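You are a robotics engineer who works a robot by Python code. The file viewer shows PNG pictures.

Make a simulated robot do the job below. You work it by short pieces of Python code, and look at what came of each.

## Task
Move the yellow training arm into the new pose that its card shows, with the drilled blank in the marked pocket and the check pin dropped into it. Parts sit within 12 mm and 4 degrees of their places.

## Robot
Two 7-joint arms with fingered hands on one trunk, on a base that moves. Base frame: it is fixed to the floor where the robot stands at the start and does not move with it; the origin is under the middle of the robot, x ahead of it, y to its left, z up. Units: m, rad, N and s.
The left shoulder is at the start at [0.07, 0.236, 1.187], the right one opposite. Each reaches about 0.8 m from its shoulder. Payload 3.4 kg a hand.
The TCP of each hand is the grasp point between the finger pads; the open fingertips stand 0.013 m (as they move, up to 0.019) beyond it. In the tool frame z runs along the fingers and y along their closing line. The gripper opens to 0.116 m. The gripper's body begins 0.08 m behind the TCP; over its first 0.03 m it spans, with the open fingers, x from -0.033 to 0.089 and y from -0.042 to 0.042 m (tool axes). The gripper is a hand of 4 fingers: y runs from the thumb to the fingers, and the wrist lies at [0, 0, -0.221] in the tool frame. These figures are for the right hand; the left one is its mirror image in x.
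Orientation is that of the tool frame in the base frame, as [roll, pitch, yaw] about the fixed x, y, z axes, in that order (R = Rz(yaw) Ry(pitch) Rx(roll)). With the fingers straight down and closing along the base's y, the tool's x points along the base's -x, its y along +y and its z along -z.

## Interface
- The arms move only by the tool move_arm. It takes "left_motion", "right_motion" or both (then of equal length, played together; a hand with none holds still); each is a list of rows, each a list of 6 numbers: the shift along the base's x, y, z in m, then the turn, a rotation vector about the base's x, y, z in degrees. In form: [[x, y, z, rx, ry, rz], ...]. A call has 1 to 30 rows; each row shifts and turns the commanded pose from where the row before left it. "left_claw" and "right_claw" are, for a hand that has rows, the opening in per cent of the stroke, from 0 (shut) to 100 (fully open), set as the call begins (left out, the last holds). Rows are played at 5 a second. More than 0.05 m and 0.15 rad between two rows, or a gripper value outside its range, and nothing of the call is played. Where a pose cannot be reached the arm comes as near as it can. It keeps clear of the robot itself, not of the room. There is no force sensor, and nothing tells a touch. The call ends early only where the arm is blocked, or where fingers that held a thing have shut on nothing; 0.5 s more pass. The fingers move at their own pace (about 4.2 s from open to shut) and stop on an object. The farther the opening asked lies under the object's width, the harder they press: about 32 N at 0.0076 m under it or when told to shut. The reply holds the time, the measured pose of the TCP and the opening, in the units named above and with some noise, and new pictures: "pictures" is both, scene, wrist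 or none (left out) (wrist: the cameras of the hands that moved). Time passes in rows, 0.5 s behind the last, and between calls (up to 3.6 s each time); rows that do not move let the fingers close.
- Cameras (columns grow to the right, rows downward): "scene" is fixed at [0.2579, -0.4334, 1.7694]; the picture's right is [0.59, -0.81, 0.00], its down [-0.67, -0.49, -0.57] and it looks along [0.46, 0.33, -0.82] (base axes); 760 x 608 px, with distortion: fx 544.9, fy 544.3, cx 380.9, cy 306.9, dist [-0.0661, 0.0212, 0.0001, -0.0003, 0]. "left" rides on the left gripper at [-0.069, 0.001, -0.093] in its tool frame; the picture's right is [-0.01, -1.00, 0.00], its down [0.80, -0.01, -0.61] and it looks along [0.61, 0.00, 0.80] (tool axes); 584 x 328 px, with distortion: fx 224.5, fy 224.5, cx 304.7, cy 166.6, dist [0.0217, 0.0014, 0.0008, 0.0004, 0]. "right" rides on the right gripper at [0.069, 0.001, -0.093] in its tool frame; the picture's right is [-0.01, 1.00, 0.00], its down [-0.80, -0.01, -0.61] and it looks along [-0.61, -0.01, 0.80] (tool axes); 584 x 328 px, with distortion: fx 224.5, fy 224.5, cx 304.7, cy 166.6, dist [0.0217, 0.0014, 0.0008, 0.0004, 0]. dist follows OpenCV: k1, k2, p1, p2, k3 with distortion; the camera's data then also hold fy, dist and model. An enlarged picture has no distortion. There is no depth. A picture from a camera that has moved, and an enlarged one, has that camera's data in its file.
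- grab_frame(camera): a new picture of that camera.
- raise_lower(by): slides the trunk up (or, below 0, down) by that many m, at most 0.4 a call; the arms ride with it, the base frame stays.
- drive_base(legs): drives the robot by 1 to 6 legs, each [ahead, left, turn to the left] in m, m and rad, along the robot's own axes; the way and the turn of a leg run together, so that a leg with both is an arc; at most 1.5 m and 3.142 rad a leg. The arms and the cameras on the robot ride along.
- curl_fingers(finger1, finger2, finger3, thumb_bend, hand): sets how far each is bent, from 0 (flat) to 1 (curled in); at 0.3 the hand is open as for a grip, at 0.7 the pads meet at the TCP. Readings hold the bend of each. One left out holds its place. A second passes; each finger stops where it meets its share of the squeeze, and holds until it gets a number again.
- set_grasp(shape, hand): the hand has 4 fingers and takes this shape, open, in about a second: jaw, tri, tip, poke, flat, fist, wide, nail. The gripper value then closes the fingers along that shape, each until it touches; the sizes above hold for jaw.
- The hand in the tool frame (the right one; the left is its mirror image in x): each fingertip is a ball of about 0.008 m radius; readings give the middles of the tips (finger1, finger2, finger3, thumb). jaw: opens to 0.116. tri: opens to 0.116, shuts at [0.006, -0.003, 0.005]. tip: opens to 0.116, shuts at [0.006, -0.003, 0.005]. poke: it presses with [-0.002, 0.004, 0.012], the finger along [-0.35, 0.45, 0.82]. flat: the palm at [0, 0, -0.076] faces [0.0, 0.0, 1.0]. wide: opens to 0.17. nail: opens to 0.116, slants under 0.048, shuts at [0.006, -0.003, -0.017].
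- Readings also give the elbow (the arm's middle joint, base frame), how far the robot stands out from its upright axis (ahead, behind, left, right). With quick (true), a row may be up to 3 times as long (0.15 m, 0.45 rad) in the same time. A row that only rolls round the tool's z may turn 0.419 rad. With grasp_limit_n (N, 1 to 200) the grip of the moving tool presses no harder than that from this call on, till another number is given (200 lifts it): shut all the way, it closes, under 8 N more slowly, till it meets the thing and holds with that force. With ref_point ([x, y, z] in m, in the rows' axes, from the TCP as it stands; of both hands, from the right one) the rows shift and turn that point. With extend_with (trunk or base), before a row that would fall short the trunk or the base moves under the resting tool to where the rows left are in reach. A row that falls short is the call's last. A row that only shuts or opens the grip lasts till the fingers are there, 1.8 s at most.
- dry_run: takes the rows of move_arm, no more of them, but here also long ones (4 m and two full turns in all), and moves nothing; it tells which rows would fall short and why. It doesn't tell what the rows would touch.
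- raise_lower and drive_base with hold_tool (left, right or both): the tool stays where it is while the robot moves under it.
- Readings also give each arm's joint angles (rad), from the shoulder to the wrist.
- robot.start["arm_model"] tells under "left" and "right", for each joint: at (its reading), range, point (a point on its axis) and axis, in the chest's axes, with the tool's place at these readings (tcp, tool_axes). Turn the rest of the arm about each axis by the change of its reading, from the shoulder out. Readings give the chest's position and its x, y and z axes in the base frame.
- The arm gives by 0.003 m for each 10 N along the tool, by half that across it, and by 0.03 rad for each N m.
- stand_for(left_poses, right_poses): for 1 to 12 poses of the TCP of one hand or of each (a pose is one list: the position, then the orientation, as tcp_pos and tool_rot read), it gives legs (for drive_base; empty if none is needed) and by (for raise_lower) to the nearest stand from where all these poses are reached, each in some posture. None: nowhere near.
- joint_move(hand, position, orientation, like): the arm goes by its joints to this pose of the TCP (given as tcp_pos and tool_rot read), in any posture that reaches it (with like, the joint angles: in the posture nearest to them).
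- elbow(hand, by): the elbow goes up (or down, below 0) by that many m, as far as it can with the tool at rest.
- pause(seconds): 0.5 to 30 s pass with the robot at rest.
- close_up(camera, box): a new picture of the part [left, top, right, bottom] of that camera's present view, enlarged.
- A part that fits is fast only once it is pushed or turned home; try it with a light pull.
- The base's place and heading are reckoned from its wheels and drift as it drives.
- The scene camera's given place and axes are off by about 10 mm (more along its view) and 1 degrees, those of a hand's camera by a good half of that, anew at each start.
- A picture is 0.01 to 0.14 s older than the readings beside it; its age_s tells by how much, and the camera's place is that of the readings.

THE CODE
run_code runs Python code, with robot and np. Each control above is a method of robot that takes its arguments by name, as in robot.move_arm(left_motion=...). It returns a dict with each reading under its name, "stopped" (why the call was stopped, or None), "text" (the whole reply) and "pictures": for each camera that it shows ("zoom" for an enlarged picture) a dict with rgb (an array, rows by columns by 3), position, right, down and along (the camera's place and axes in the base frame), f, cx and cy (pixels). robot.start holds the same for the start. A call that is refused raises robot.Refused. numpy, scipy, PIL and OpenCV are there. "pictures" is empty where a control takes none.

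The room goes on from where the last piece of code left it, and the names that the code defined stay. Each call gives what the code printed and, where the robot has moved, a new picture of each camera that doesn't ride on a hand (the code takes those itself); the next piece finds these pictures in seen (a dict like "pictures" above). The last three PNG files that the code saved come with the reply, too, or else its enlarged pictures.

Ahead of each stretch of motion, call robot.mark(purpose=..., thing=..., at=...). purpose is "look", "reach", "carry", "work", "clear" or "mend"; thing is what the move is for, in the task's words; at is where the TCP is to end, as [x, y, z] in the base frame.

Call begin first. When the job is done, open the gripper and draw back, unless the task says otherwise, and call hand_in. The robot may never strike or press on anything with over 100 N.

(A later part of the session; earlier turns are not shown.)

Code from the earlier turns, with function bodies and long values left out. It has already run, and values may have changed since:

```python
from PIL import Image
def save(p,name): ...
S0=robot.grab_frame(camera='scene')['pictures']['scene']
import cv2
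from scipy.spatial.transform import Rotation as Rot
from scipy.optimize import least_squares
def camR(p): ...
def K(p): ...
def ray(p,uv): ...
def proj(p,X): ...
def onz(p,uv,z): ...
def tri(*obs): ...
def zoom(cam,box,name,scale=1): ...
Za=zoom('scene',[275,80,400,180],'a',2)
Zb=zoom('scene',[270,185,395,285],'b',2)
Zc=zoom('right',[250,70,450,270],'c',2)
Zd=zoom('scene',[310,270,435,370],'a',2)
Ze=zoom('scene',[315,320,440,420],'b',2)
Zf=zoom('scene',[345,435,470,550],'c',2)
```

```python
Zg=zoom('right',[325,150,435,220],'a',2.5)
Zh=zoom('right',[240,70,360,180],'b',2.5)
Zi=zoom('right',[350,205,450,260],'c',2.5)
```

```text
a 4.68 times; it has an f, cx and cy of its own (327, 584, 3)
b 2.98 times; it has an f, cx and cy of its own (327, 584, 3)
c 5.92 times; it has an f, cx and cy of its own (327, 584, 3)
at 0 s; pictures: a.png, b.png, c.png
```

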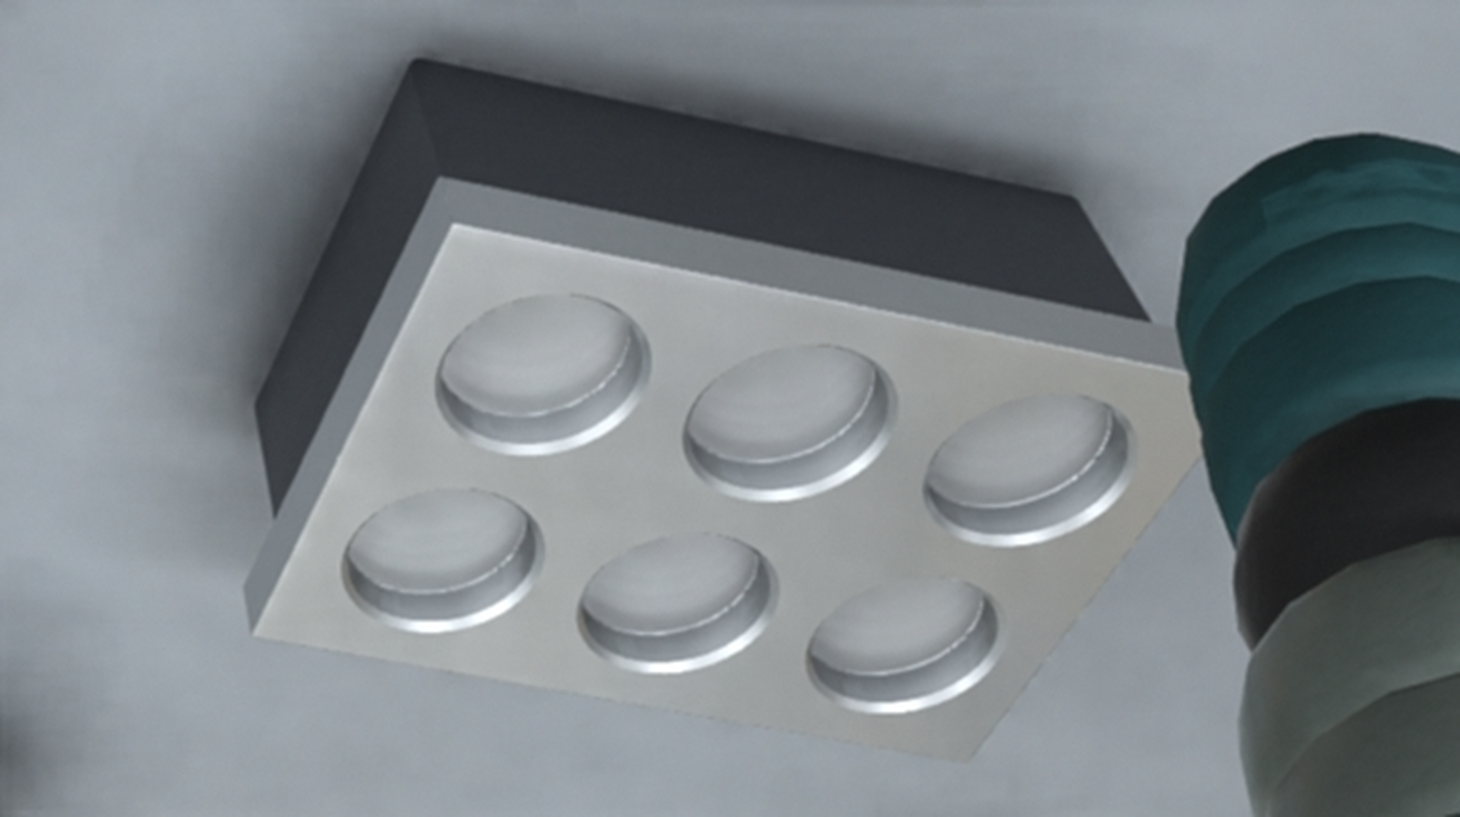

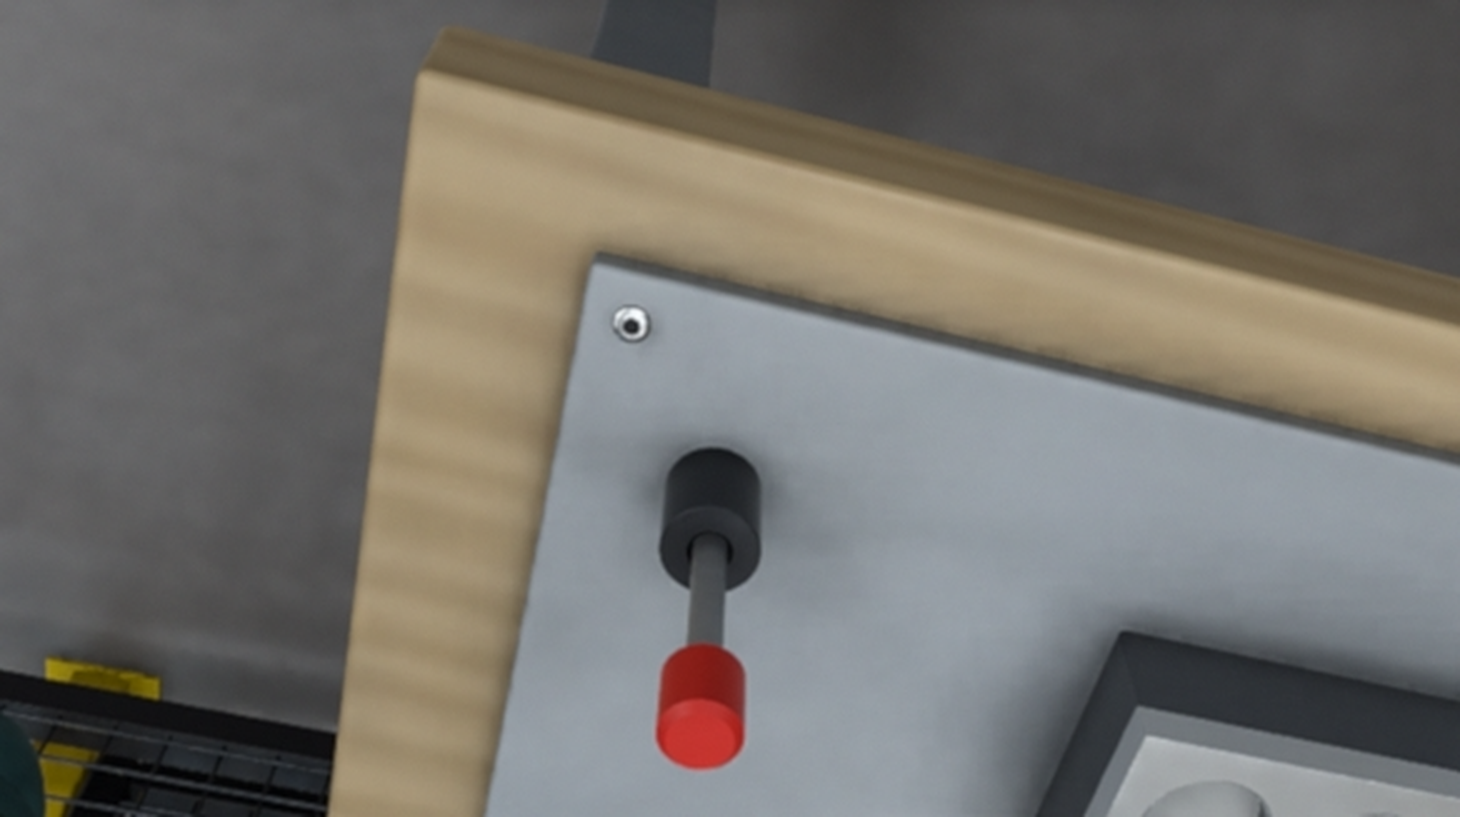

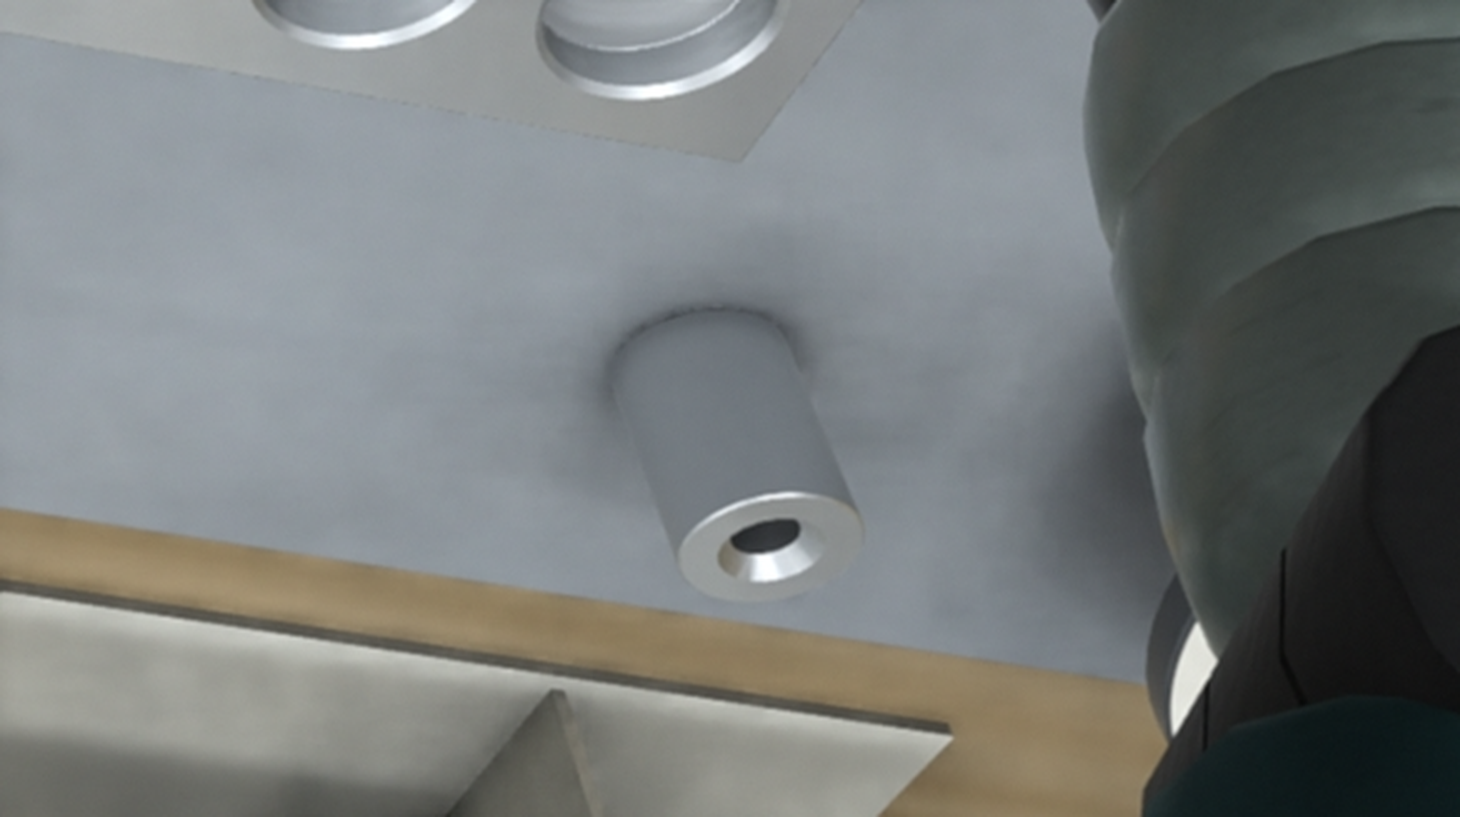

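```python
def U(u,v,s): return ((u+.5)/s-.5,(v+.5)/s-.5)
OBS={
'pl_nr':[(Ze,U(775,1076,2)),(Zg,U(454,224,2.5))],
'pl_fr':[(Ze,U(1252,709,2)),(Zg,U(252,634,2.5))],
'pl_fl':[(Ze,U(683,118,2)),(Zg,U(968,761,2.5)),(Zi,U(740,161,2.5)),(Zd,U(744,726,2))],
'pk_nl':[(Ze,U(442,463,2)),(Zg,U(1030,470,2.5)),(Zd,U(503,1071,2))],
'pk_fl':[(Ze,U(658.5,309.5,2)),(Zg,U(905,645,2.5))],
'pk_fm':[(Ze,U(834,495,2)),(Zg,U(678,603,2.5))],
'pk_fr':[(Ze,U(1017,688,2)),(Zg,U(443,560,2.5))],
'blank0':[(Zd,U(968,187,2)),(Zi,U(771,548,2.5))],
'pin0':[(Zf,U(862,145,2)),(Zh,U(700,740,2.5))],
'holder':[(Zf,U(837,304,2)),(Zh,U(710,550,2.5))],
'screw_nr':[(Zf,U(767,639,2)),(Zh,U(631,326,2.5))],
'tab_nr':[(Zf,U(805,1115,2)),(Zh,U(422,72,2.5))],
}
for k,o in OBS.items(): print(k,*tri(*o))
Zj=zoom('left',[484,10,584,90],'a',2.5)
Zk=zoom('scene',[150,220,275,320],'b',2)
Zl=zoom('scene',[440,320,565,420],'c',2)
```

```text
pl_nr [ 0.5724 -0.1973  0.8883] [np.float64(0.0020351647627848708), np.float64(0.0020351647627849584)]
pl_fr [ 0.6564 -0.2239  0.9002] [np.float64(0.0010046127964431762), np.float64(0.001004612796443243)]
pl_fl [ 0.6842 -0.0946  0.908 ] [np.float64(0.00435976898400225), np.float64(0.004476187455469366), np.float64(0.00430873653113477), np.float64(0.0044194418210095265)]
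pk_nl [ 0.6164 -0.1013  0.903 ] [np.float64(0.0031465812853542687), np.float64(0.00637543558523056), np.float64(0.003229136152282528)]
pk_fl [ 0.6562 -0.1112  0.9049] [np.float64(0.004021401686924952), np.float64(0.004021401686925028)]
pk_fm [ 0.648  -0.1514  0.9015] [np.float64(0.0031615270524753803), np.float64(0.0031615270524754714)]
pk_fr [ 0.6394 -0.1925  0.8988] [np.float64(0.0020441681113496438), np.float64(0.0020441681113496655)]
blank0 [ 0.7963 -0.0575  0.8965] [np.float64(0.004080028928990127), np.float64(0.0040800289289900215)]
pin0 [ 0.5334 -0.3054  0.9401] [np.float64(0.0025529236264566903), np.float64(0.00255292362645668)]
holder [ 0.535  -0.3048  0.8593] [np.float64(0.0031571215032855566), np.float64(0.0031571215032856047)]
screw_nr [ 0.489  -0.3233  0.8293] [np.float64(0.0053141719716240775), np.float64(0.005314171971624045)]
tab_nr [ 0.4284 -0.3687  0.8318] [np.float64(0.007755102206814351), np.float64(0.007755102206814431)]
a 4.14 times; it has an f, cx and cy of its own (327, 584, 3)
b 5.95 times; it has an f, cx and cy of its own (607, 760, 3)
c 5.99 times; it has an f, cx and cy of its own (607, 760, 3)
at 0 s; pictures: a.png, b.png, c.png
```

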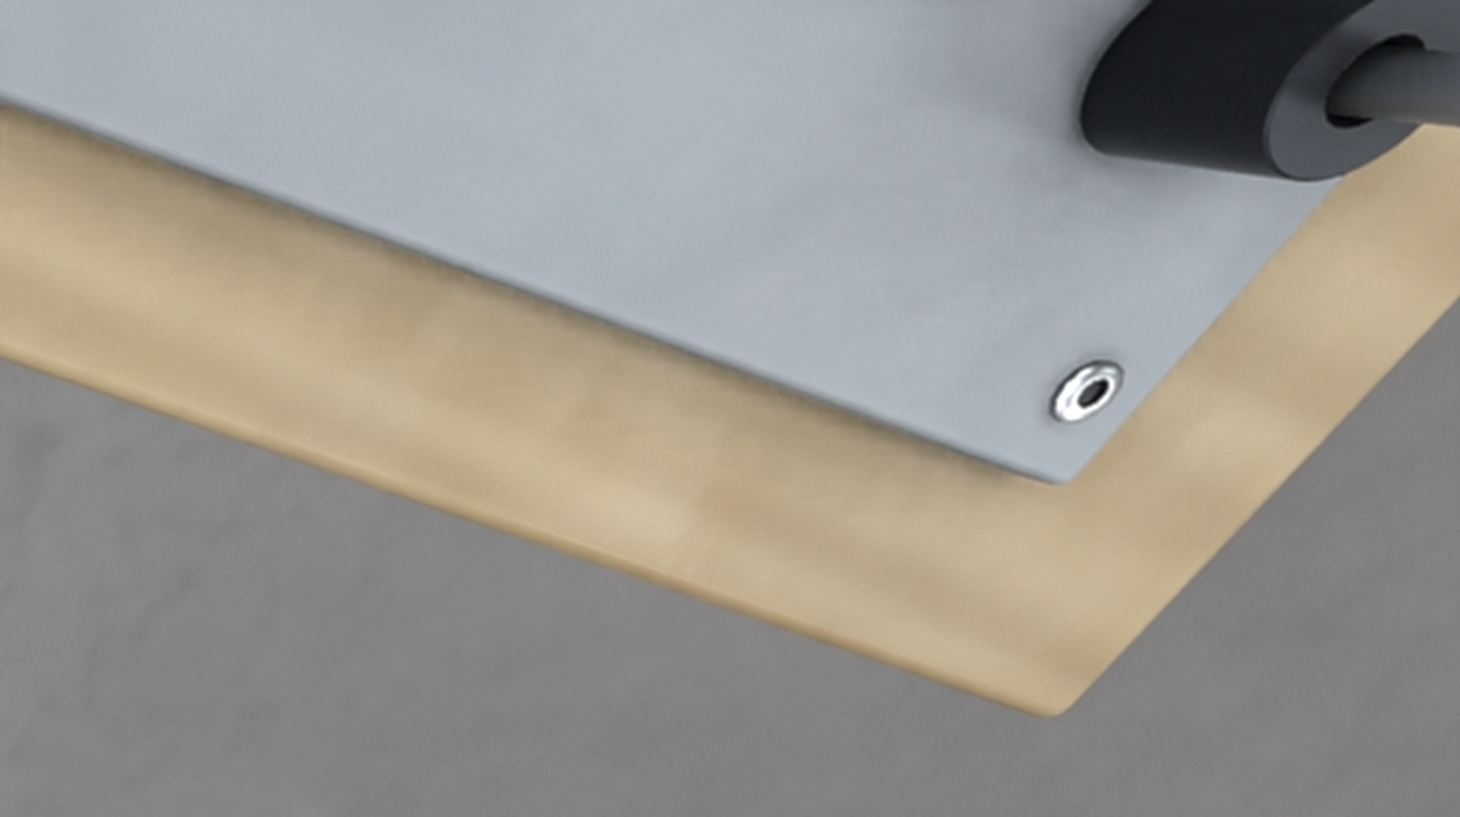

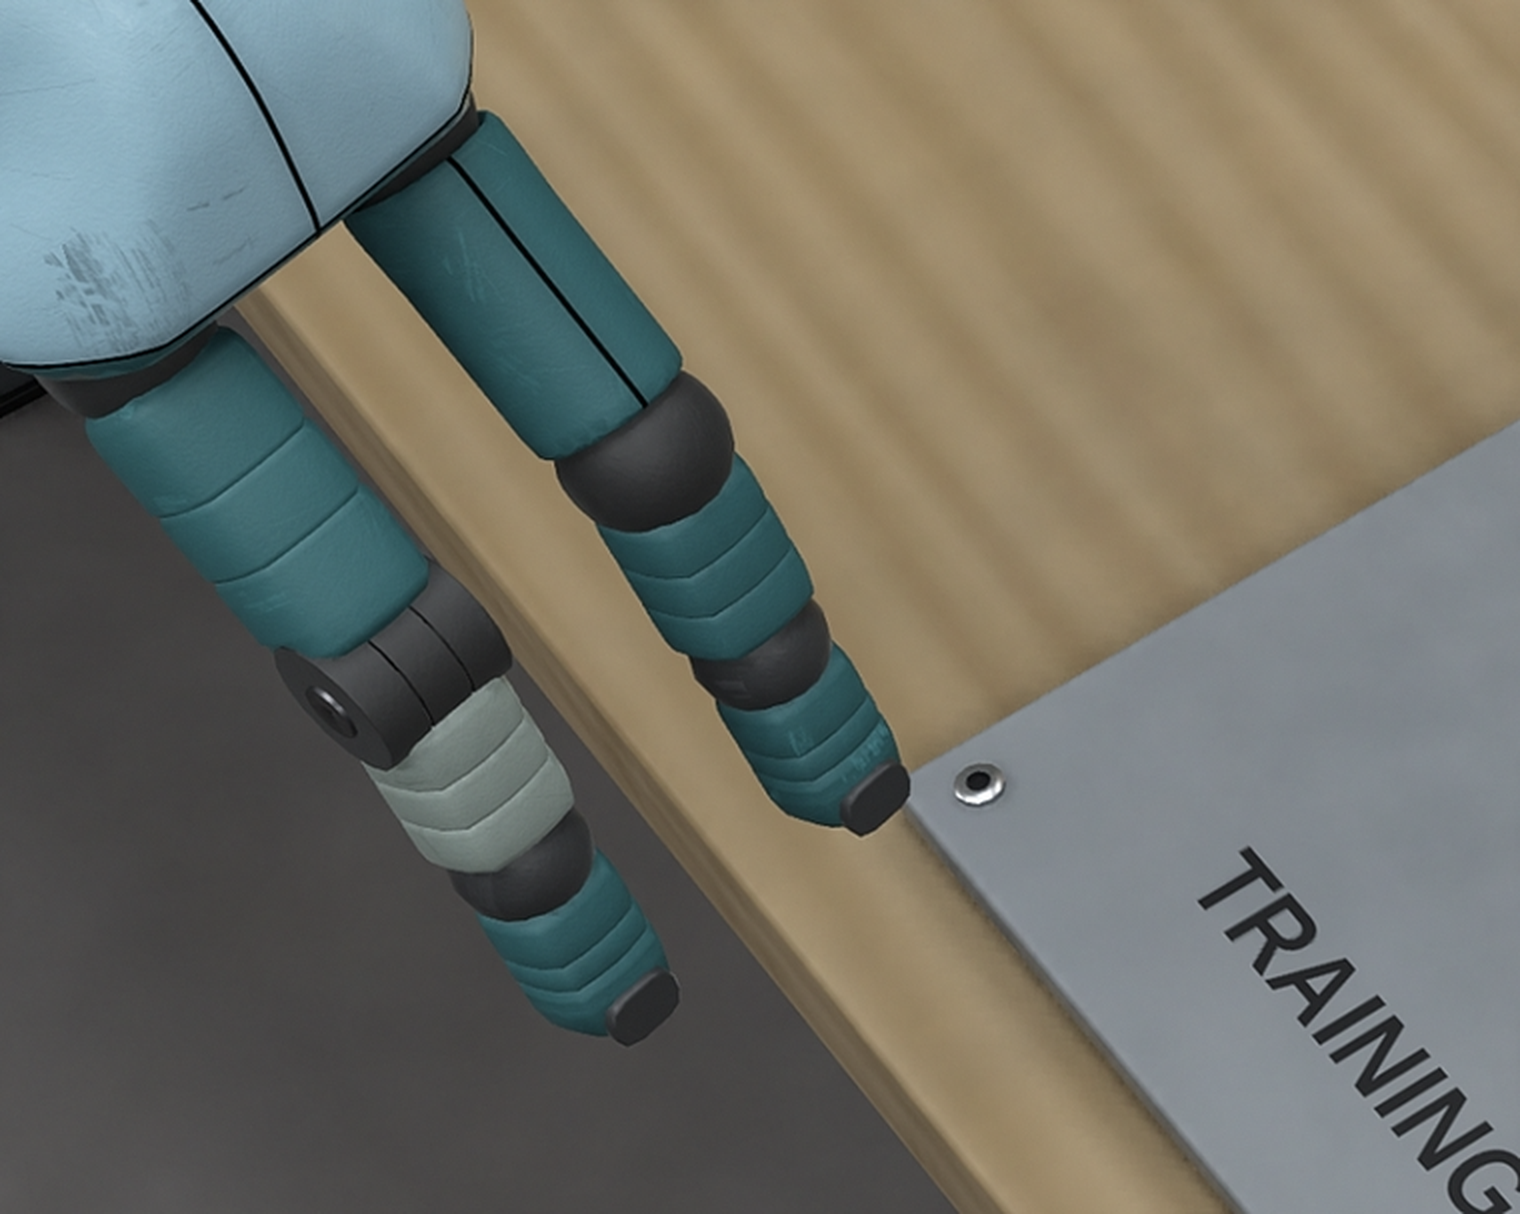

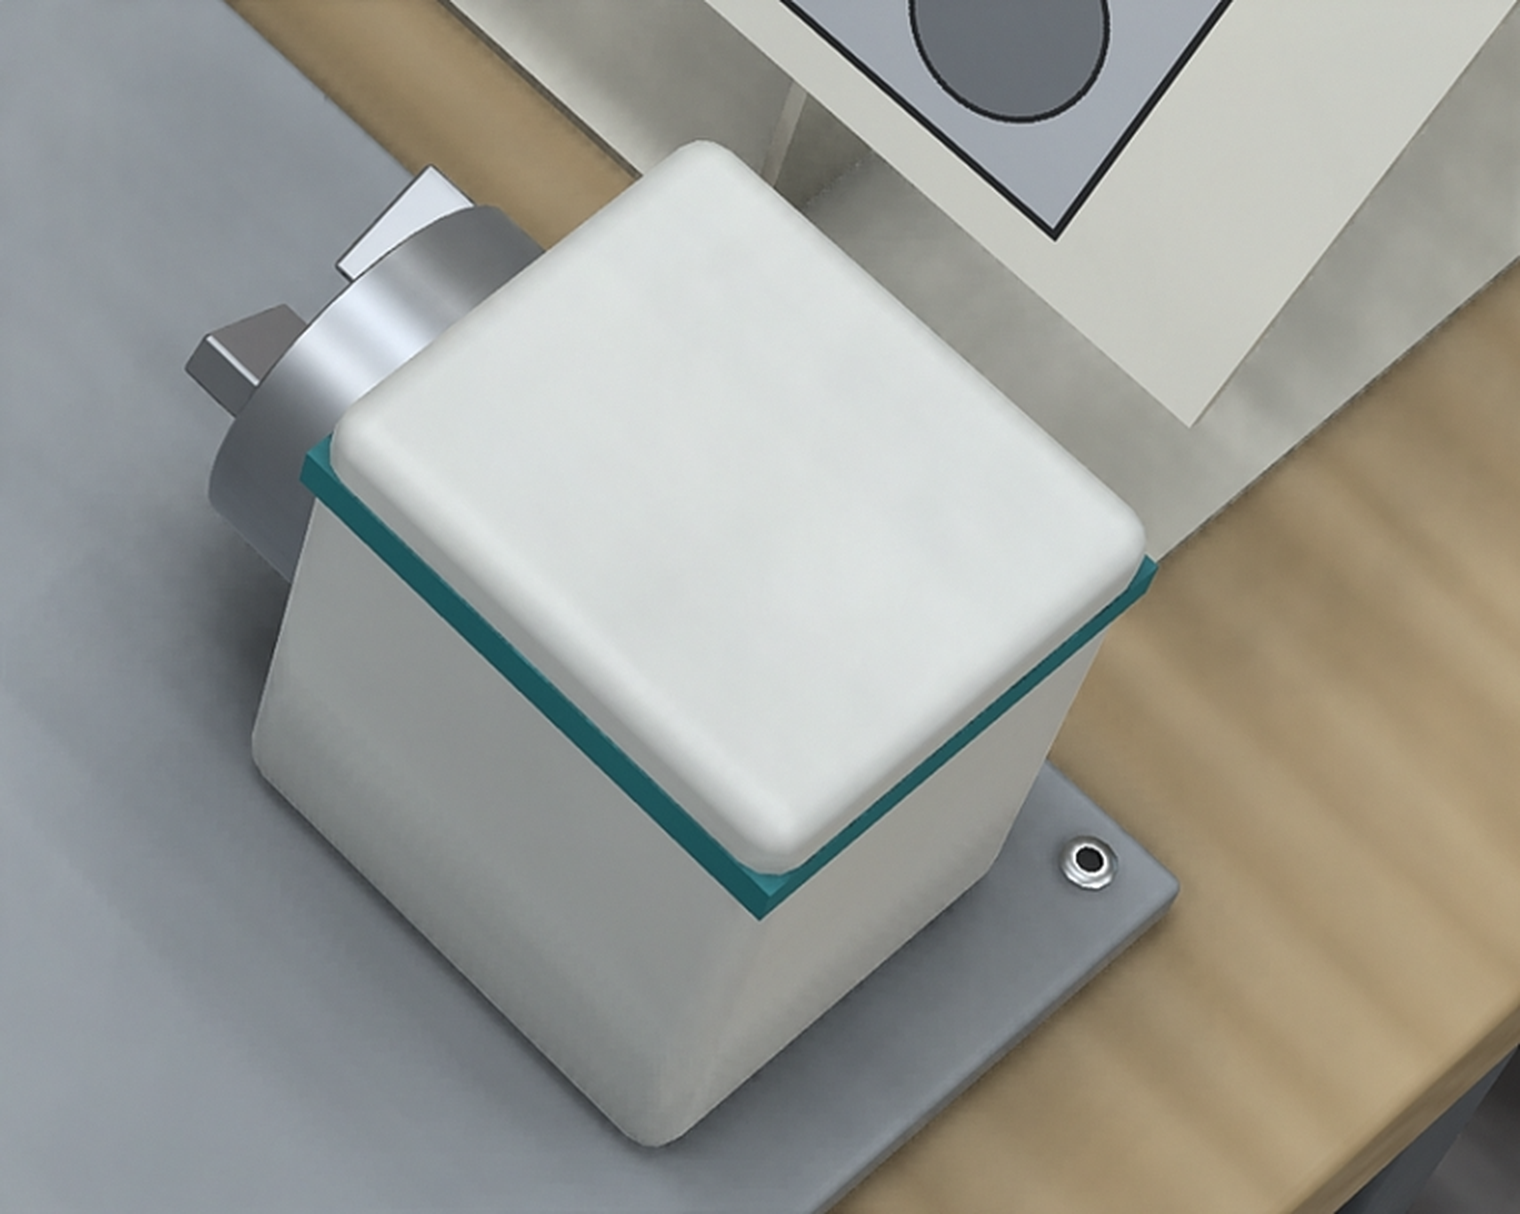

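```python
Zm=zoom('right',[250,200,430,328],'a',2.5)
Zn=zoom('right',[140,20,340,200],'b',2.5)
Zo=zoom('right',[400,70,584,220],'c',2.5)
for z in [Zc,Zg,Zh,Zi,Zm,Zn,Zo]: print(z['position'],z['along'],z['right'])
```

```text
a 2.60 times; it has an f, cx and cy of its own (327, 584, 3)
b 1.83 times; it has an f, cx and cy of its own (327, 584, 3)
c 2.20 times; it has an f, cx and cy of its own (327, 584, 3)
[ 0.3065 -0.292   1.2284] [ 0.606  -0.0033 -0.7955] [0.0087 1.     0.0025]
[ 0.3065 -0.292   1.2284] [ 0.606  -0.0033 -0.7955] [0.0087 1.     0.0025]
[ 0.3065 -0.292   1.2284] [ 0.606  -0.0033 -0.7955] [0.0087 1.     0.0025]
[ 0.3065 -0.292   1.2284] [ 0.606  -0.0033 -0.7955] [0.0087 1.     0.0025]
[ 0.3065 -0.292   1.2284] [ 0.606  -0.0033 -0.7955] [0.0087 1.     0.0025]
[ 0.3065 -0.292   1.2284] [ 0.606  -0.0033 -0.7955] [0.0087 1.     0.0025]
[ 0.3065 -0.292   1.2284] [ 0.606  -0.0033 -0.7955] [0.0087 1.     0.0025]
at 0 s; pictures: a.png, b.png, c.png
```

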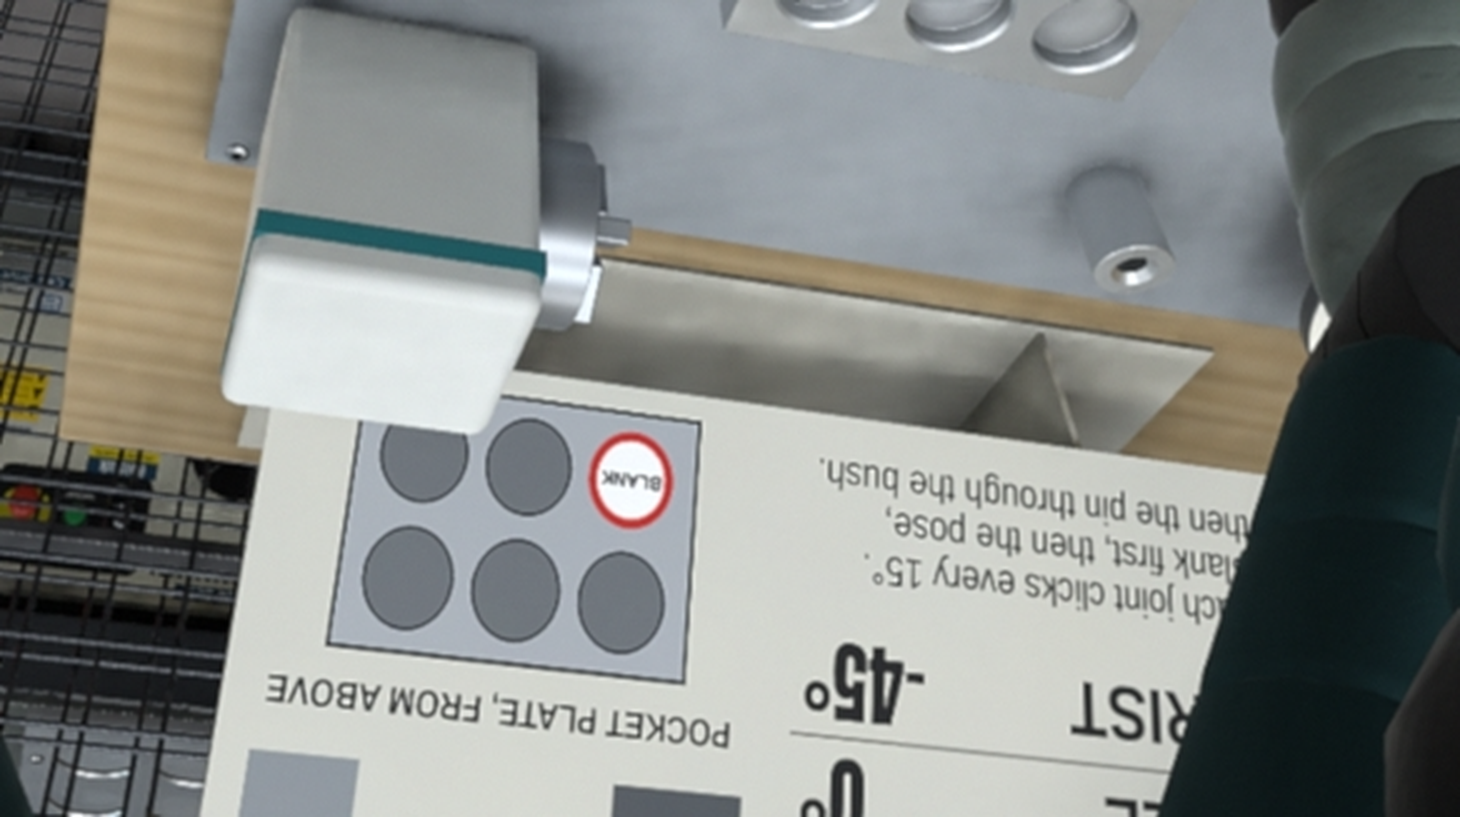

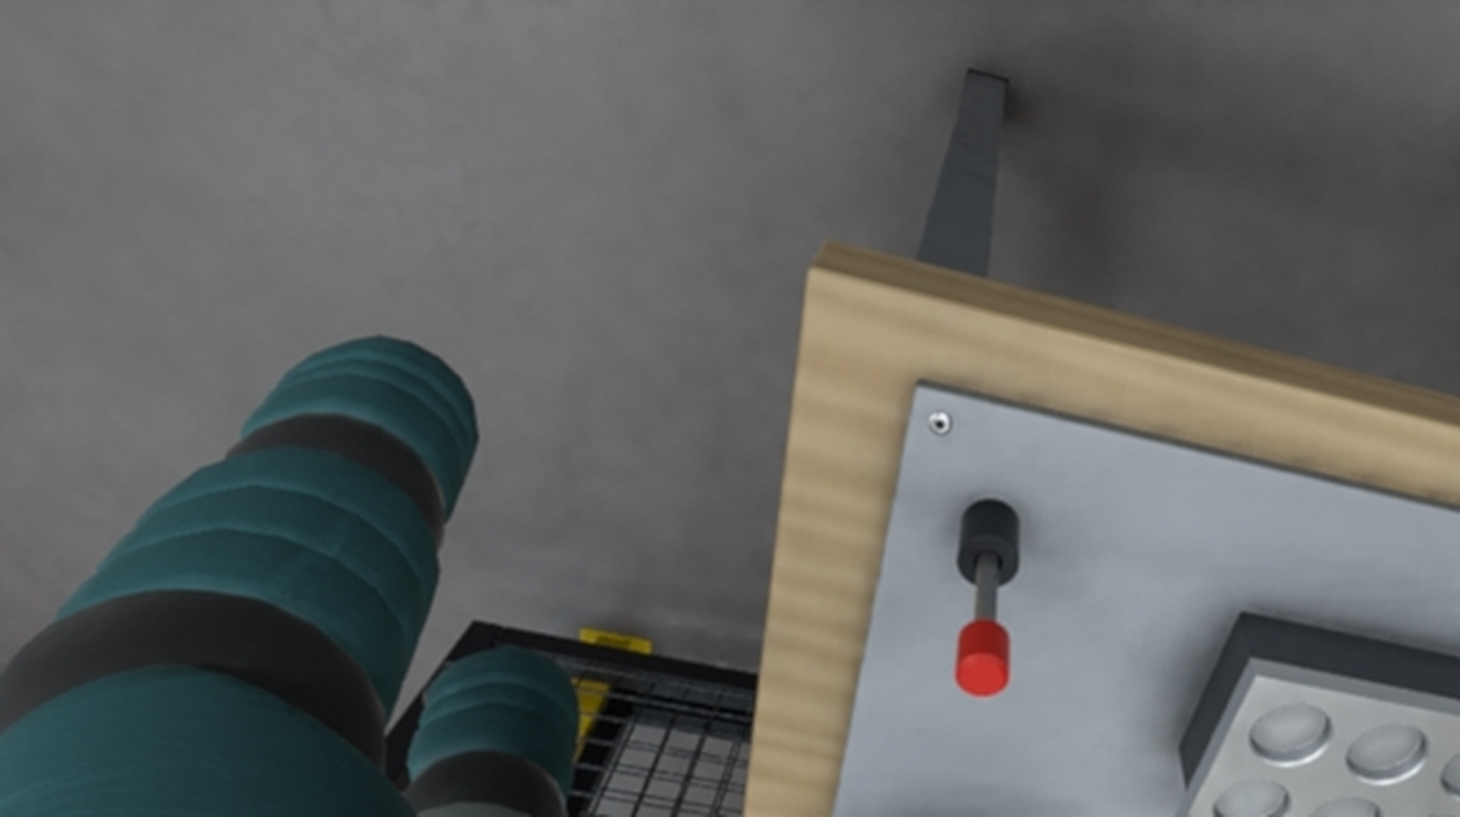

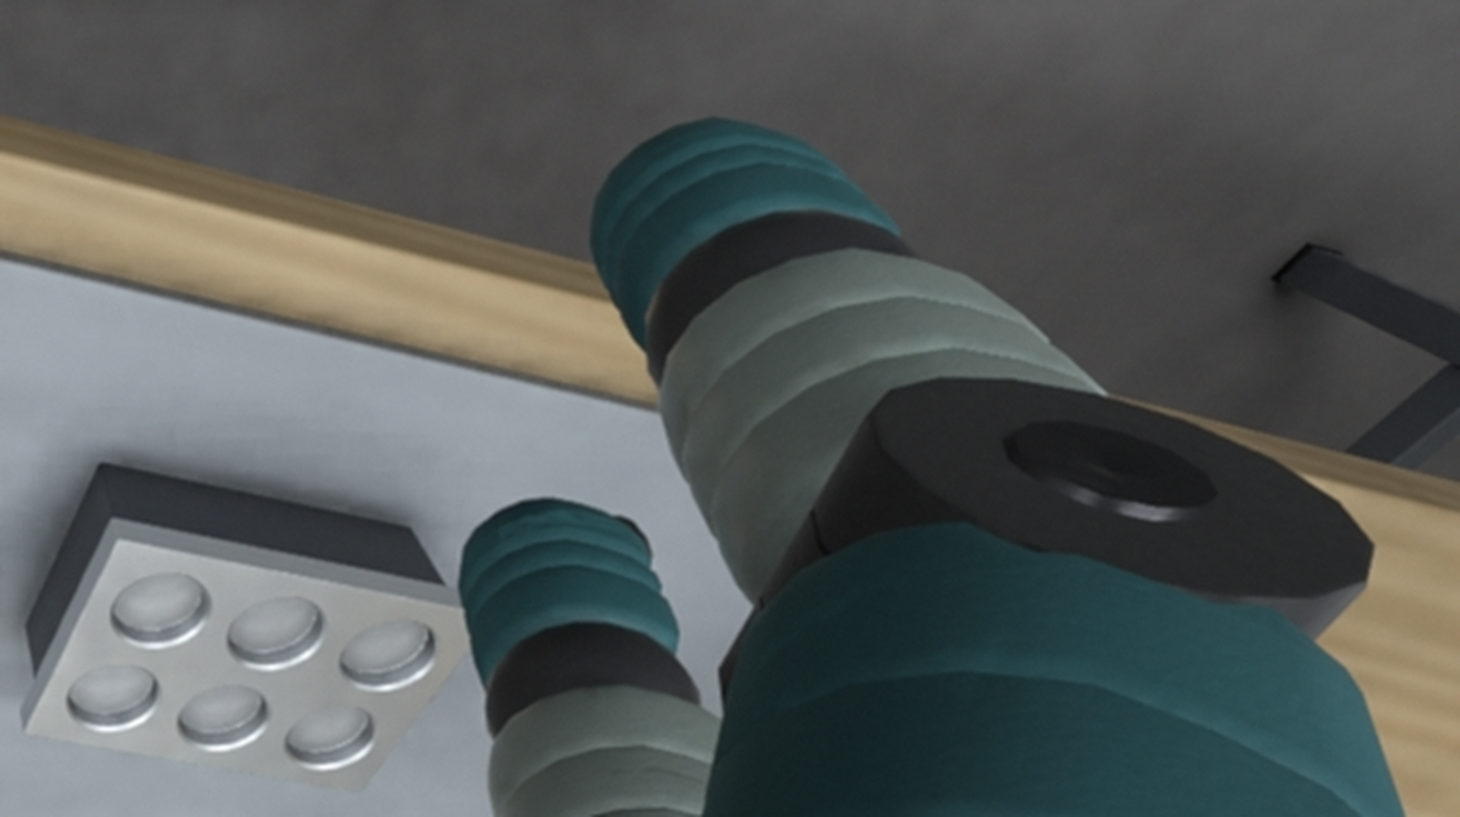

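```python
def Rof(rpy): return Rot.from_euler('xyz',rpy).as_matrix()
def tag(p,cam,grp):
    p['cam']=cam;p['grp']=grp;return p
for z in [S0,Z_card,Z_arm,Z_plate,Za,Zb,Zd,Ze,Zf,Zk,Zl]: tag(z,'scene',None)
for z in [W0_right,Zc,Zg,Zh,Zi,Zm,Zn,Zo]: tag(z,'right','r0')
for z in [W0_left,Zj]: tag(z,'left','l0')
OBS['screw_nr'].append((Zj,U(1094,392,2.5)))
OBS['tab_nr'].append((Zj,U(1055,718,2.5)))
OBS['holder'].append((Zj,U(1378,80,2.5)))
OBS.update({
'pl_nl':[(Ze,U(213,445,2))],
'c_tl':[(Z_card,(329,379)),(Zm,U(685,683,2.5))],
'c_tr':[(Z_card,(446,474)),(Zm,U(328,644,2.5))],
'c_bl':[(Z_card,(281,457)),(Zm,U(701,423,2.5))],
'c_blank':[(Z_card,(313.5,455)),(Zm,U(631,480,2.5))],
'c_base':[(Z_card,(102,348)),(Zi,U(951,738,2.5))],
'screw_fr':[(Zl,U(1089,859,2)),(Zm,U(237,153,2.5))],
'teal_nr':[(Zl,U(770,895,2)),(Zm,U(253,232,2.5))],
'teal_nl':[(Zl,U(305,455,2)),(Zm,U(546,276,2.5))],
'tab_fr':[(S0,U(1262,681,2)),(Zm,U(60,438,2.5))],
'leg':[(S0,U(802,1166,2)),(Zn,U(968,68,2.5))],
'screw_nl':[(Zk,U(979,779,2))],
'tab_nl':[(S0,U(75,146,2))],
'tab_fl':[(S0,U(411,16,2))],
})
SIG={'tab_nr':3,'tab_fr':3,'leg':3,'tab_nl':3,'tab_fl':3,'holder':2,'c_tl':2,'c_tr':2,'c_bl':2,'c_blank':2,'c_base':2,'teal_nr':2,'teal_nl':2}
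def tipw(r,h,i): return np.array(r[h+'_tcp_pos'])+Rof(r[h+'_tool_rot'])@np.array(r[h+'_fingertips'][i])
s=robot.start
KNOWN=[(Zk,U(835,765,2),tipw(s,'left',3),.0015),(Zk,U(592,972,2),tipw(s,'left',2),.0015),
(Zf,U(672,750,2),tipw(s,'right',2),.0015),(Zf,U(485,1037,2),tipw(s,'right',3),.0015),
(Zn,U(380,425,2.5),tipw(s,'right',3),.001),(Zn,U(502,715,2.5),tipw(s,'right',2),.001),
(Zo,U(708,222,2.5),tipw(s,'right',0),.001),(Zo,U(548,578,2.5),tipw(s,'right',1),.001),
(W0_left,U(370,282,2),tipw(s,'left',0),.001),(W0_left,U(412,385,2),tipw(s,'left',1),.001),
(W0_left,U(846,393,2),tipw(s,'left',2),.001),(W0_left,U(898,291,2),tipw(s,'left',3),.001)]
for p,uv,X,_ in KNOWN:
    o,v=ray(p,uv); d=X-o; print(p['cam'],(np.linalg.inv(camR(p))@(d-v*(d@v)))*1000)
SAMEZ=[['pl_nr','pl_fr','pl_fl','pl_nl','pk_nl','pk_fl','pk_fm','pk_fr'],['screw_nr','screw_fr','screw_nl'],['tab_nr','tab_fr','tab_nl','tab_fl']]
def ortho(M):
    u,_,vt=np.linalg.svd(M);return u@vt
def nrm(p,uv):
    d=p.get('dist',None); d=np.zeros(5) if d is None else np.array(d,float)
    return cv2.undistortPoints(np.array([[uv]],float),K(p),d)[0,0]
CAL={c:np.zeros(6) for c in ['scene','right','left']}; GRP={}
def cpose(p,CALx=None,GRPx=None):
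    CALx=CAL if CALx is None else CALx; GRPx=GRP if GRPx is None else GRPx
    if '_R' not in p: p['_R']=ortho(camR(p))
    c=CALx[p['cam']]+GRPx.get(p['grp'],0)
    return np.array(p['position'])+p['_R']@c[:3], p['_R']@cv2.Rodrigues(c[3:])[0]
def fix(p):
    o,R=cpose(p); q=dict(p); q['position']=o;q['right'],q['down'],q['along']=R.T; return q
def EXTRA(P):
    r=[P['leg'][2]/.003]
    def perp(a,b,c):
        u=P[a]-P[b];v=P[c]-P[b];return u@v/np.linalg.norm(u)/np.linalg.norm(v)
    r+=[perp('screw_nl','screw_nr','screw_fr')/.001,perp('tab_nl','tab_nr','tab_fr')/.004,perp('tab_fl','tab_fr','tab_nr')/.004,perp('pl_nr','pl_fr','pl_fl')/.003,perp('pl_nr','pl_nl','pl_fl')/.003]
    return r
def BA(verbose=True):
    global CAL,GRP,PT
    names=list(OBS); cams=['scene','right','left']
    grps=sorted({p['grp'] for o in OBS.values() for p,_ in o if p['grp']})
    X0=[]
    for n in names:
        o=OBS[n]
        if 'PT' in globals() and n in PT: X0.append(PT[n])
        elif len({(p['cam'],p['grp']) for p,_ in o})>1: X0.append(tri(*[(fix(p),uv) for p,uv in o])[0])
        else: X0.append(onz(fix(o[0][0]),o[0][1],.86))
    ob=[(i,p,nrm(p,uv),SIG.get(n,1)*max(0.6/p['f'],.0003)) for i,n in enumerate(names) for p,uv in OBS[n]]
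    kn=[(p,nrm(p,uv),X,sg) for p,uv,X,sg in KNOWN]
    x0=np.concatenate([CAL[c] for c in cams]+[GRP.get(g,np.zeros(6)) for g in grps]+X0)
    n0=18+6*len(grps)
    def un(x):
        return {c:x[6*i:6*i+6] for i,c in enumerate(cams)},{g:x[18+6*i:24+6*i] for i,g in enumerate(grps)},x[n0:].reshape(-1,3)
    def f(x):
        C,G,X=un(x); r=[]; cache={}
        def cp(p):
            k=(p['cam'],p['grp'])
            if k not in cache: cache[k]=cpose(p,C,G)
            return cache[k]
        for i,p,n,sg in ob:
            o,R=cp(p); c=R.T@(X[i]-o); r+=list((c[:2]/c[2]-n)/sg)
        for p,n,Xk,sg in kn:
            o,R=cpose(p,C,{}); c=R.T@(Xk-o); r+=list((c[:2]-n*c[2])/sg)
        r+=list(C['scene']/np.array([.006,.006,.012,.01,.01,.01]))
        for c in cams[1:]: r+=list(C[c]/np.array([.0035,.0035,.006,.006,.006,.006]))
        for g in grps: r+=list(G[g]/np.array([.0005]*3+[.0015]*3))
        P=dict(zip(names,X))
        for s_ in SAMEZ:
            z=np.array([P[k][2] for k in s_]); r+=list((z-z.mean())/.0002)
        r+=EXTRA(P)
        return np.array(r)
    sol=least_squares(f,x0,x_scale=.01,loss='soft_l1',f_scale=2)
    CAL,GRP,X=un(sol.x); PT=dict(zip(names,X))
    sd=np.sqrt(np.diag(np.linalg.pinv(sol.jac.T@sol.jac)))
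    print('cost',sol.cost,len(sol.fun)-len(x0))
    for i,c in enumerate(cams): print(c,CAL[c],sd[6*i:6*i+6])
    if verbose:
        for g in grps: print(g,GRP[g])
        res=sol.fun[:2*len(ob)].reshape(-1,2)
        for i,n in enumerate(names): print(n,X[i],sd[n0+3*i:n0+3*i+3],np.round([np.linalg.norm(res[j]) for j,o in enumerate(ob) if o[0]==i],1))
        print('known',np.round(sol.fun[2*len(ob):2*len(ob)+2*len(kn)],1))
BA()
```

```text
scene [-7.6153  0.6195 -2.2611]
scene [-6.6054  0.7596 -2.2229]
scene [-1.3688  8.0365 -2.9292]
scene [-3.4419  8.9718 -3.7806]
right [-0.266   5.3109  1.0788]
right [-0.1303  4.8307 -0.2963]
right [-6.1549  4.0891  5.3549]
right [-6.3075  4.6789  3.4387]
left [-4.8881 -7.9676 -3.5112]
left [-6.2454 -5.884  -2.0737]
left [-0.2432 -7.4857  1.1072]
left [-1.5104 -9.1297  0.0969]
cost 13.965874314008762 75
scene [-0.0023  0.0016 -0.0207 -0.0007  0.0012  0.0035] [0.0031 0.0024 0.0025 0.003  0.004  0.0028]
right [-0.0035  0.0043  0.0074 -0.0007 -0.0038 -0.0016] [0.0007 0.0006 0.0008 0.0031 0.0033 0.0029]
left [-0.0042 -0.0076 -0.0053 -0.0001  0.0001 -0.0045] [0.0008 0.0008 0.0009 0.0049 0.0037 0.0039]
l0 [ 0.      0.      0.     -0.0001  0.0002 -0.    ]
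r0 [ 0.0001  0.0001  0.0001 -0.      0.     -0.    ]
pl_nr [ 0.5555 -0.2093  0.9172] [0.0014 0.0009 0.0022] [0.4 0.3]
pl_fr [ 0.6434 -0.2321  0.9172] [0.0019 0.0011 0.0022] [0.2 0.3]
pl_fl [ 0.6768 -0.1033  0.9172] [0.002  0.0013 0.0023] [0.4 0.8 0.9 0.8]
pk_nl [ 0.6064 -0.1105  0.9172] [0.0016 0.0012 0.0022] [0.3 0.3 0.1]
pk_fl [ 0.6469 -0.1211  0.9172] [0.0018 0.0013 0.0022] [0.5 0.4]
pk_fm [ 0.6364 -0.1614  0.9172] [0.0018 0.0011 0.0022] [0.1 0.1]
pk_fr [ 0.626  -0.2021  0.9172] [0.0018 0.0011 0.0022] [0.3 0.3]
blank0 [ 0.7925 -0.0642  0.9008] [0.0028 0.0017 0.0028] [0. 0.]
pin0 [ 0.52   -0.3107  0.9627] [0.0012 0.0009 0.0019] [0.5 0.6]
holder [ 0.5193 -0.3109  0.8921] [0.0012 0.0011 0.0022] [0.2 0.3 0.2]
screw_nr [ 0.4758 -0.3283  0.8642] [0.0012 0.0011 0.0024] [0.4 0.5 0. ]
tab_nr [ 0.4223 -0.3719  0.851 ] [0.0012 0.0013 0.0028] [0.6 0.5 0.5]
pl_nl [ 0.5886 -0.0806  0.9172] [0.0016 0.0013 0.0022] [0.1]
c_tl [ 0.9034 -0.2352  0.9989] [0.0038 0.0018 0.0028] [0.2 0.2]
c_tr [ 0.8703 -0.364   0.9986] [0.0035 0.0018 0.0026] [0.1 0.1]
c_bl [ 0.8584 -0.2249  0.9234] [0.004  0.0018 0.0034] [0.4 0.4]
c_blank [ 0.8631 -0.2529  0.9436] [0.0038 0.0018 0.0032] [0. 0.]
c_base [0.9159 0.0161 0.8601] [0.0047 0.0028 0.0039] [0.1 0. ]
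screw_fr [ 0.7679 -0.4036  0.8641] [0.0026 0.0017 0.0024] [0.3 0.6]
teal_nr [ 0.6822 -0.3742  0.9612] [0.0022 0.0013 0.0025] [0.  0.1]
teal_nl [ 0.7038 -0.2867  0.9621] [0.0024 0.0013 0.0026] [0.1 0.2]
tab_fr [ 0.9988 -0.5201  0.851 ] [0.0056 0.003  0.0029] [0.6 0.5]
leg [ 0.4668 -0.3536  0.0001] [0.0046 0.005  0.003 ] [0.5 0.4]
screw_nl [0.6195 0.2284 0.8641] [0.0021 0.0027 0.0024] [0.]
tab_nl [0.858  1.3231 0.851 ] [0.0079 0.0151 0.0029] [0.]
tab_fl [1.4359 1.1801 0.851 ] [0.0108 0.0145 0.0029] [0.]
known [-0.6  0.1  0.6 -0.2  0.3 -0.5 -0.6 -0.1 -0.2 -0.6  0.   0.7 -0.7 -0.8  0.   0.6  0.3 -0.4 -0.7  1.1  0.6 -0.4 -0.6 -0.7]
at 0 s; pictures: none, as the robot has not moved
```

```python
from scipy import ndimage as ndi
def blob(p,seed,mask):
    lab,_=ndi.label(mask); m=ndi.binary_fill_holes(lab==lab[int(seed[1]),int(seed[0])])
    c=max(cv2.findContours(m.astype(np.uint8),cv2.RETR_EXTERNAL,cv2.CHAIN_APPROX_NONE)[0],key=len)[:,0,:].astype(float)
    ce=c.mean(0); d=c-ce; return c+0.5*d/np.linalg.norm(d,axis=1)[:,None]
def white(p,th=140,sat=30):
    a=p['rgb'].astype(int); return (a.min(2)>th)&(a.max(2)-a.min(2)<sat)
def circ_on_plane(p,pts,P0,n):
    n=np.array(n,float); q=fix(p)
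    X=[]
    for uv in pts:
        o,v=ray(q,uv); X.append(o+v*((P0-o)@n)/(v@n))
    X=np.array(X); a=np.cross(n,[1,.3,.2]);a/=np.linalg.norm(a);b=np.cross(n,a)
    xy=np.c_[(X-P0)@a,(X-P0)@b]
    s=least_squares(lambda c:np.linalg.norm(xy-c[:2],axis=1)-c[2],[*xy.mean(0),.03],loss='cauchy',f_scale=.0003)
    return P0+s.x[0]*a+s.x[1]*b,s.x[2],np.median(np.abs(s.fun))
cw=blob(Z_arm,(460,480),ndi.binary_opening(white(Z_arm,185),iterations=1))
cw2=blob(Zb,(570,380),ndi.binary_opening(white(Zb,185),iterations=1))
h=cv2.convexHull(cw2.astype(np.float32))[:,0,:]
Zp=tag(zoom('right',[400,225,480,270],'a',2.5),'right','r0')
for z in [.88,.89,.9,.91,.92]:
    c,r,e=circ_on_plane(Zb,h,np.array([.8,0,z]),[0,0,1])
    print(z,c,r,e,[np.linalg.norm(onz(fix(Zi),U(*uv,2.5),z)-c) for uv in [(1170,700),(1196,625),(1172,735)]], np.degrees(np.arctan2(*(c-PT['pk_nl'])[[1,0]])), np.linalg.norm((c-PT['pk_nl'])[:2]))
    print([round(np.degrees(np.arctan2(*(onz(fix(Zb),U(*uv,2),z)-c)[[1,0]]))%360,1) for uv in [(460,657),(434,721),(430,791),(450,856),(492,916),(556,964),(633,997),(722,1014)]])
cs=blob(Zb,(250,230),ndi.binary_opening(white(Zb,130),iterations=2)); cs=cs[(cs[:,0]>245)|(cs[:,1]<240)]
ce=blob(Za,(90,430),ndi.binary_opening(white(Za,130),iterations=1))
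for az in [-3,-1,.55,2,4]:
    n=np.array([np.cos(np.radians(az)),np.sin(np.radians(az)),0])
    print(az,circ_on_plane(Zb,cs[::3],np.array([.77,.1,0]),n),circ_on_plane(Za,ce[::3],np.array([.77,.1,0]),n))
```

```text
a 7.28 times; it has an f, cx and cy of its own (327, 584, 3)
0.88 [0.8201 0.1065 0.88  ] 0.0864602972630739 8.822606835562352e-05 [np.float64(0.08719585465903477), np.float64(0.0787386270443144), np.float64(0.0913215331643678)] 45.443127887699404 0.3046669569935399
[np.float64(105.5), np.float64(120.2), np.float64(135.6), np.float64(150.5), np.float64(165.6), np.float64(180.8), np.float64(195.6), np.float64(210.7)]
0.89 [0.8138 0.1005 0.89  ] 0.08550530247542482 8.75453639628404e-05 [np.float64(0.08499591622141116), np.float64(0.07948856984073358), np.float64(0.08768190950295073)] 45.4991974286741 0.2959242208676785
[np.float64(105.5), np.float64(120.2), np.float64(135.6), np.float64(150.5), np.float64(165.6), np.float64(180.8), np.float64(195.6), np.float64(210.7)]
0.9 [0.8074 0.0945 0.9   ] 0.08455031253495957 8.685828931097317e-05 [np.float64(0.08403657704698905), np.float64(0.08140323552699369), np.float64(0.08525410752371652)] 45.55868001409388 0.28718179133212096
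[np.float64(105.5), np.float64(120.2), np.float64(135.6), np.float64(150.5), np.float64(165.6), np.float64(180.8), np.float64(195.6), np.float64(210.7)]
0.91 [0.8011 0.0885 0.91  ] 0.08359532726838423 8.616511431219775e-05 [np.float64(0.08436017441064235), np.float64(0.0844033994496755), np.float64(0.08414309039953614)] 45.62189701804847 0.27843969643892097
[np.float64(105.5), np.float64(120.2), np.float64(135.6), np.float64(150.5), np.float64(165.6), np.float64(180.8), np.float64(195.6), np.float64(210.7)]
0.92 [0.7948 0.0824 0.92  ] 0.08264034706668132 8.546521855412603e-05 [np.float64(0.0859522219337252), np.float64(0.0883785858307466), np.float64(0.08440087759019552)] 45.68921136372909 0.26969796875045743
[np.float64(105.5), np.float64(120.2), np.float64(135.6), np.float64(150.5), np.float64(165.6), np.float64(180.8), np.float64(195.6), np.float64(210.7)]
-3 (array([0.7661, 0.0247, 1.0185]), np.float64(0.06876422898017671), np.float64(0.025949914468291733)) (array([0.7714, 0.1263, 1.152 ]), np.float64(0.03182038363112285), np.float64(0.0013456866006153721))
-1 (array([0.769 , 0.0411, 1.0977]), np.float64(0.09601952734270207), np.float64(0.02902467202178692)) (array([0.7704, 0.1244, 1.1536]), np.float64(0.03144036877957753), np.float64(0.0009234211350344843))
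0.55 (array([0.7705, 0.0474, 1.0844]), np.float64(0.08184645117942761), np.float64(0.027295752251416356)) (array([0.7698, 0.123 , 1.1547]), np.float64(0.03134811975086346), np.float64(0.0002104442711356458))
2 (array([0.772 , 0.0438, 0.946 ]), np.float64(0.09094973792713051), np.float64(0.020026173759565294)) (array([0.7692, 0.122 , 1.1547]), np.float64(0.030476147358676032), np.float64(0.0007684662981846564))
4 (array([0.7741, 0.0417, 0.9583]), np.float64(0.07622336305913105), np.float64(0.01846381252628404)) (array([0.7685, 0.121 , 1.1547]), np.float64(0.029264402393821536), np.float64(0.001115323338635333))
at 0 s; pictures: a.png
```

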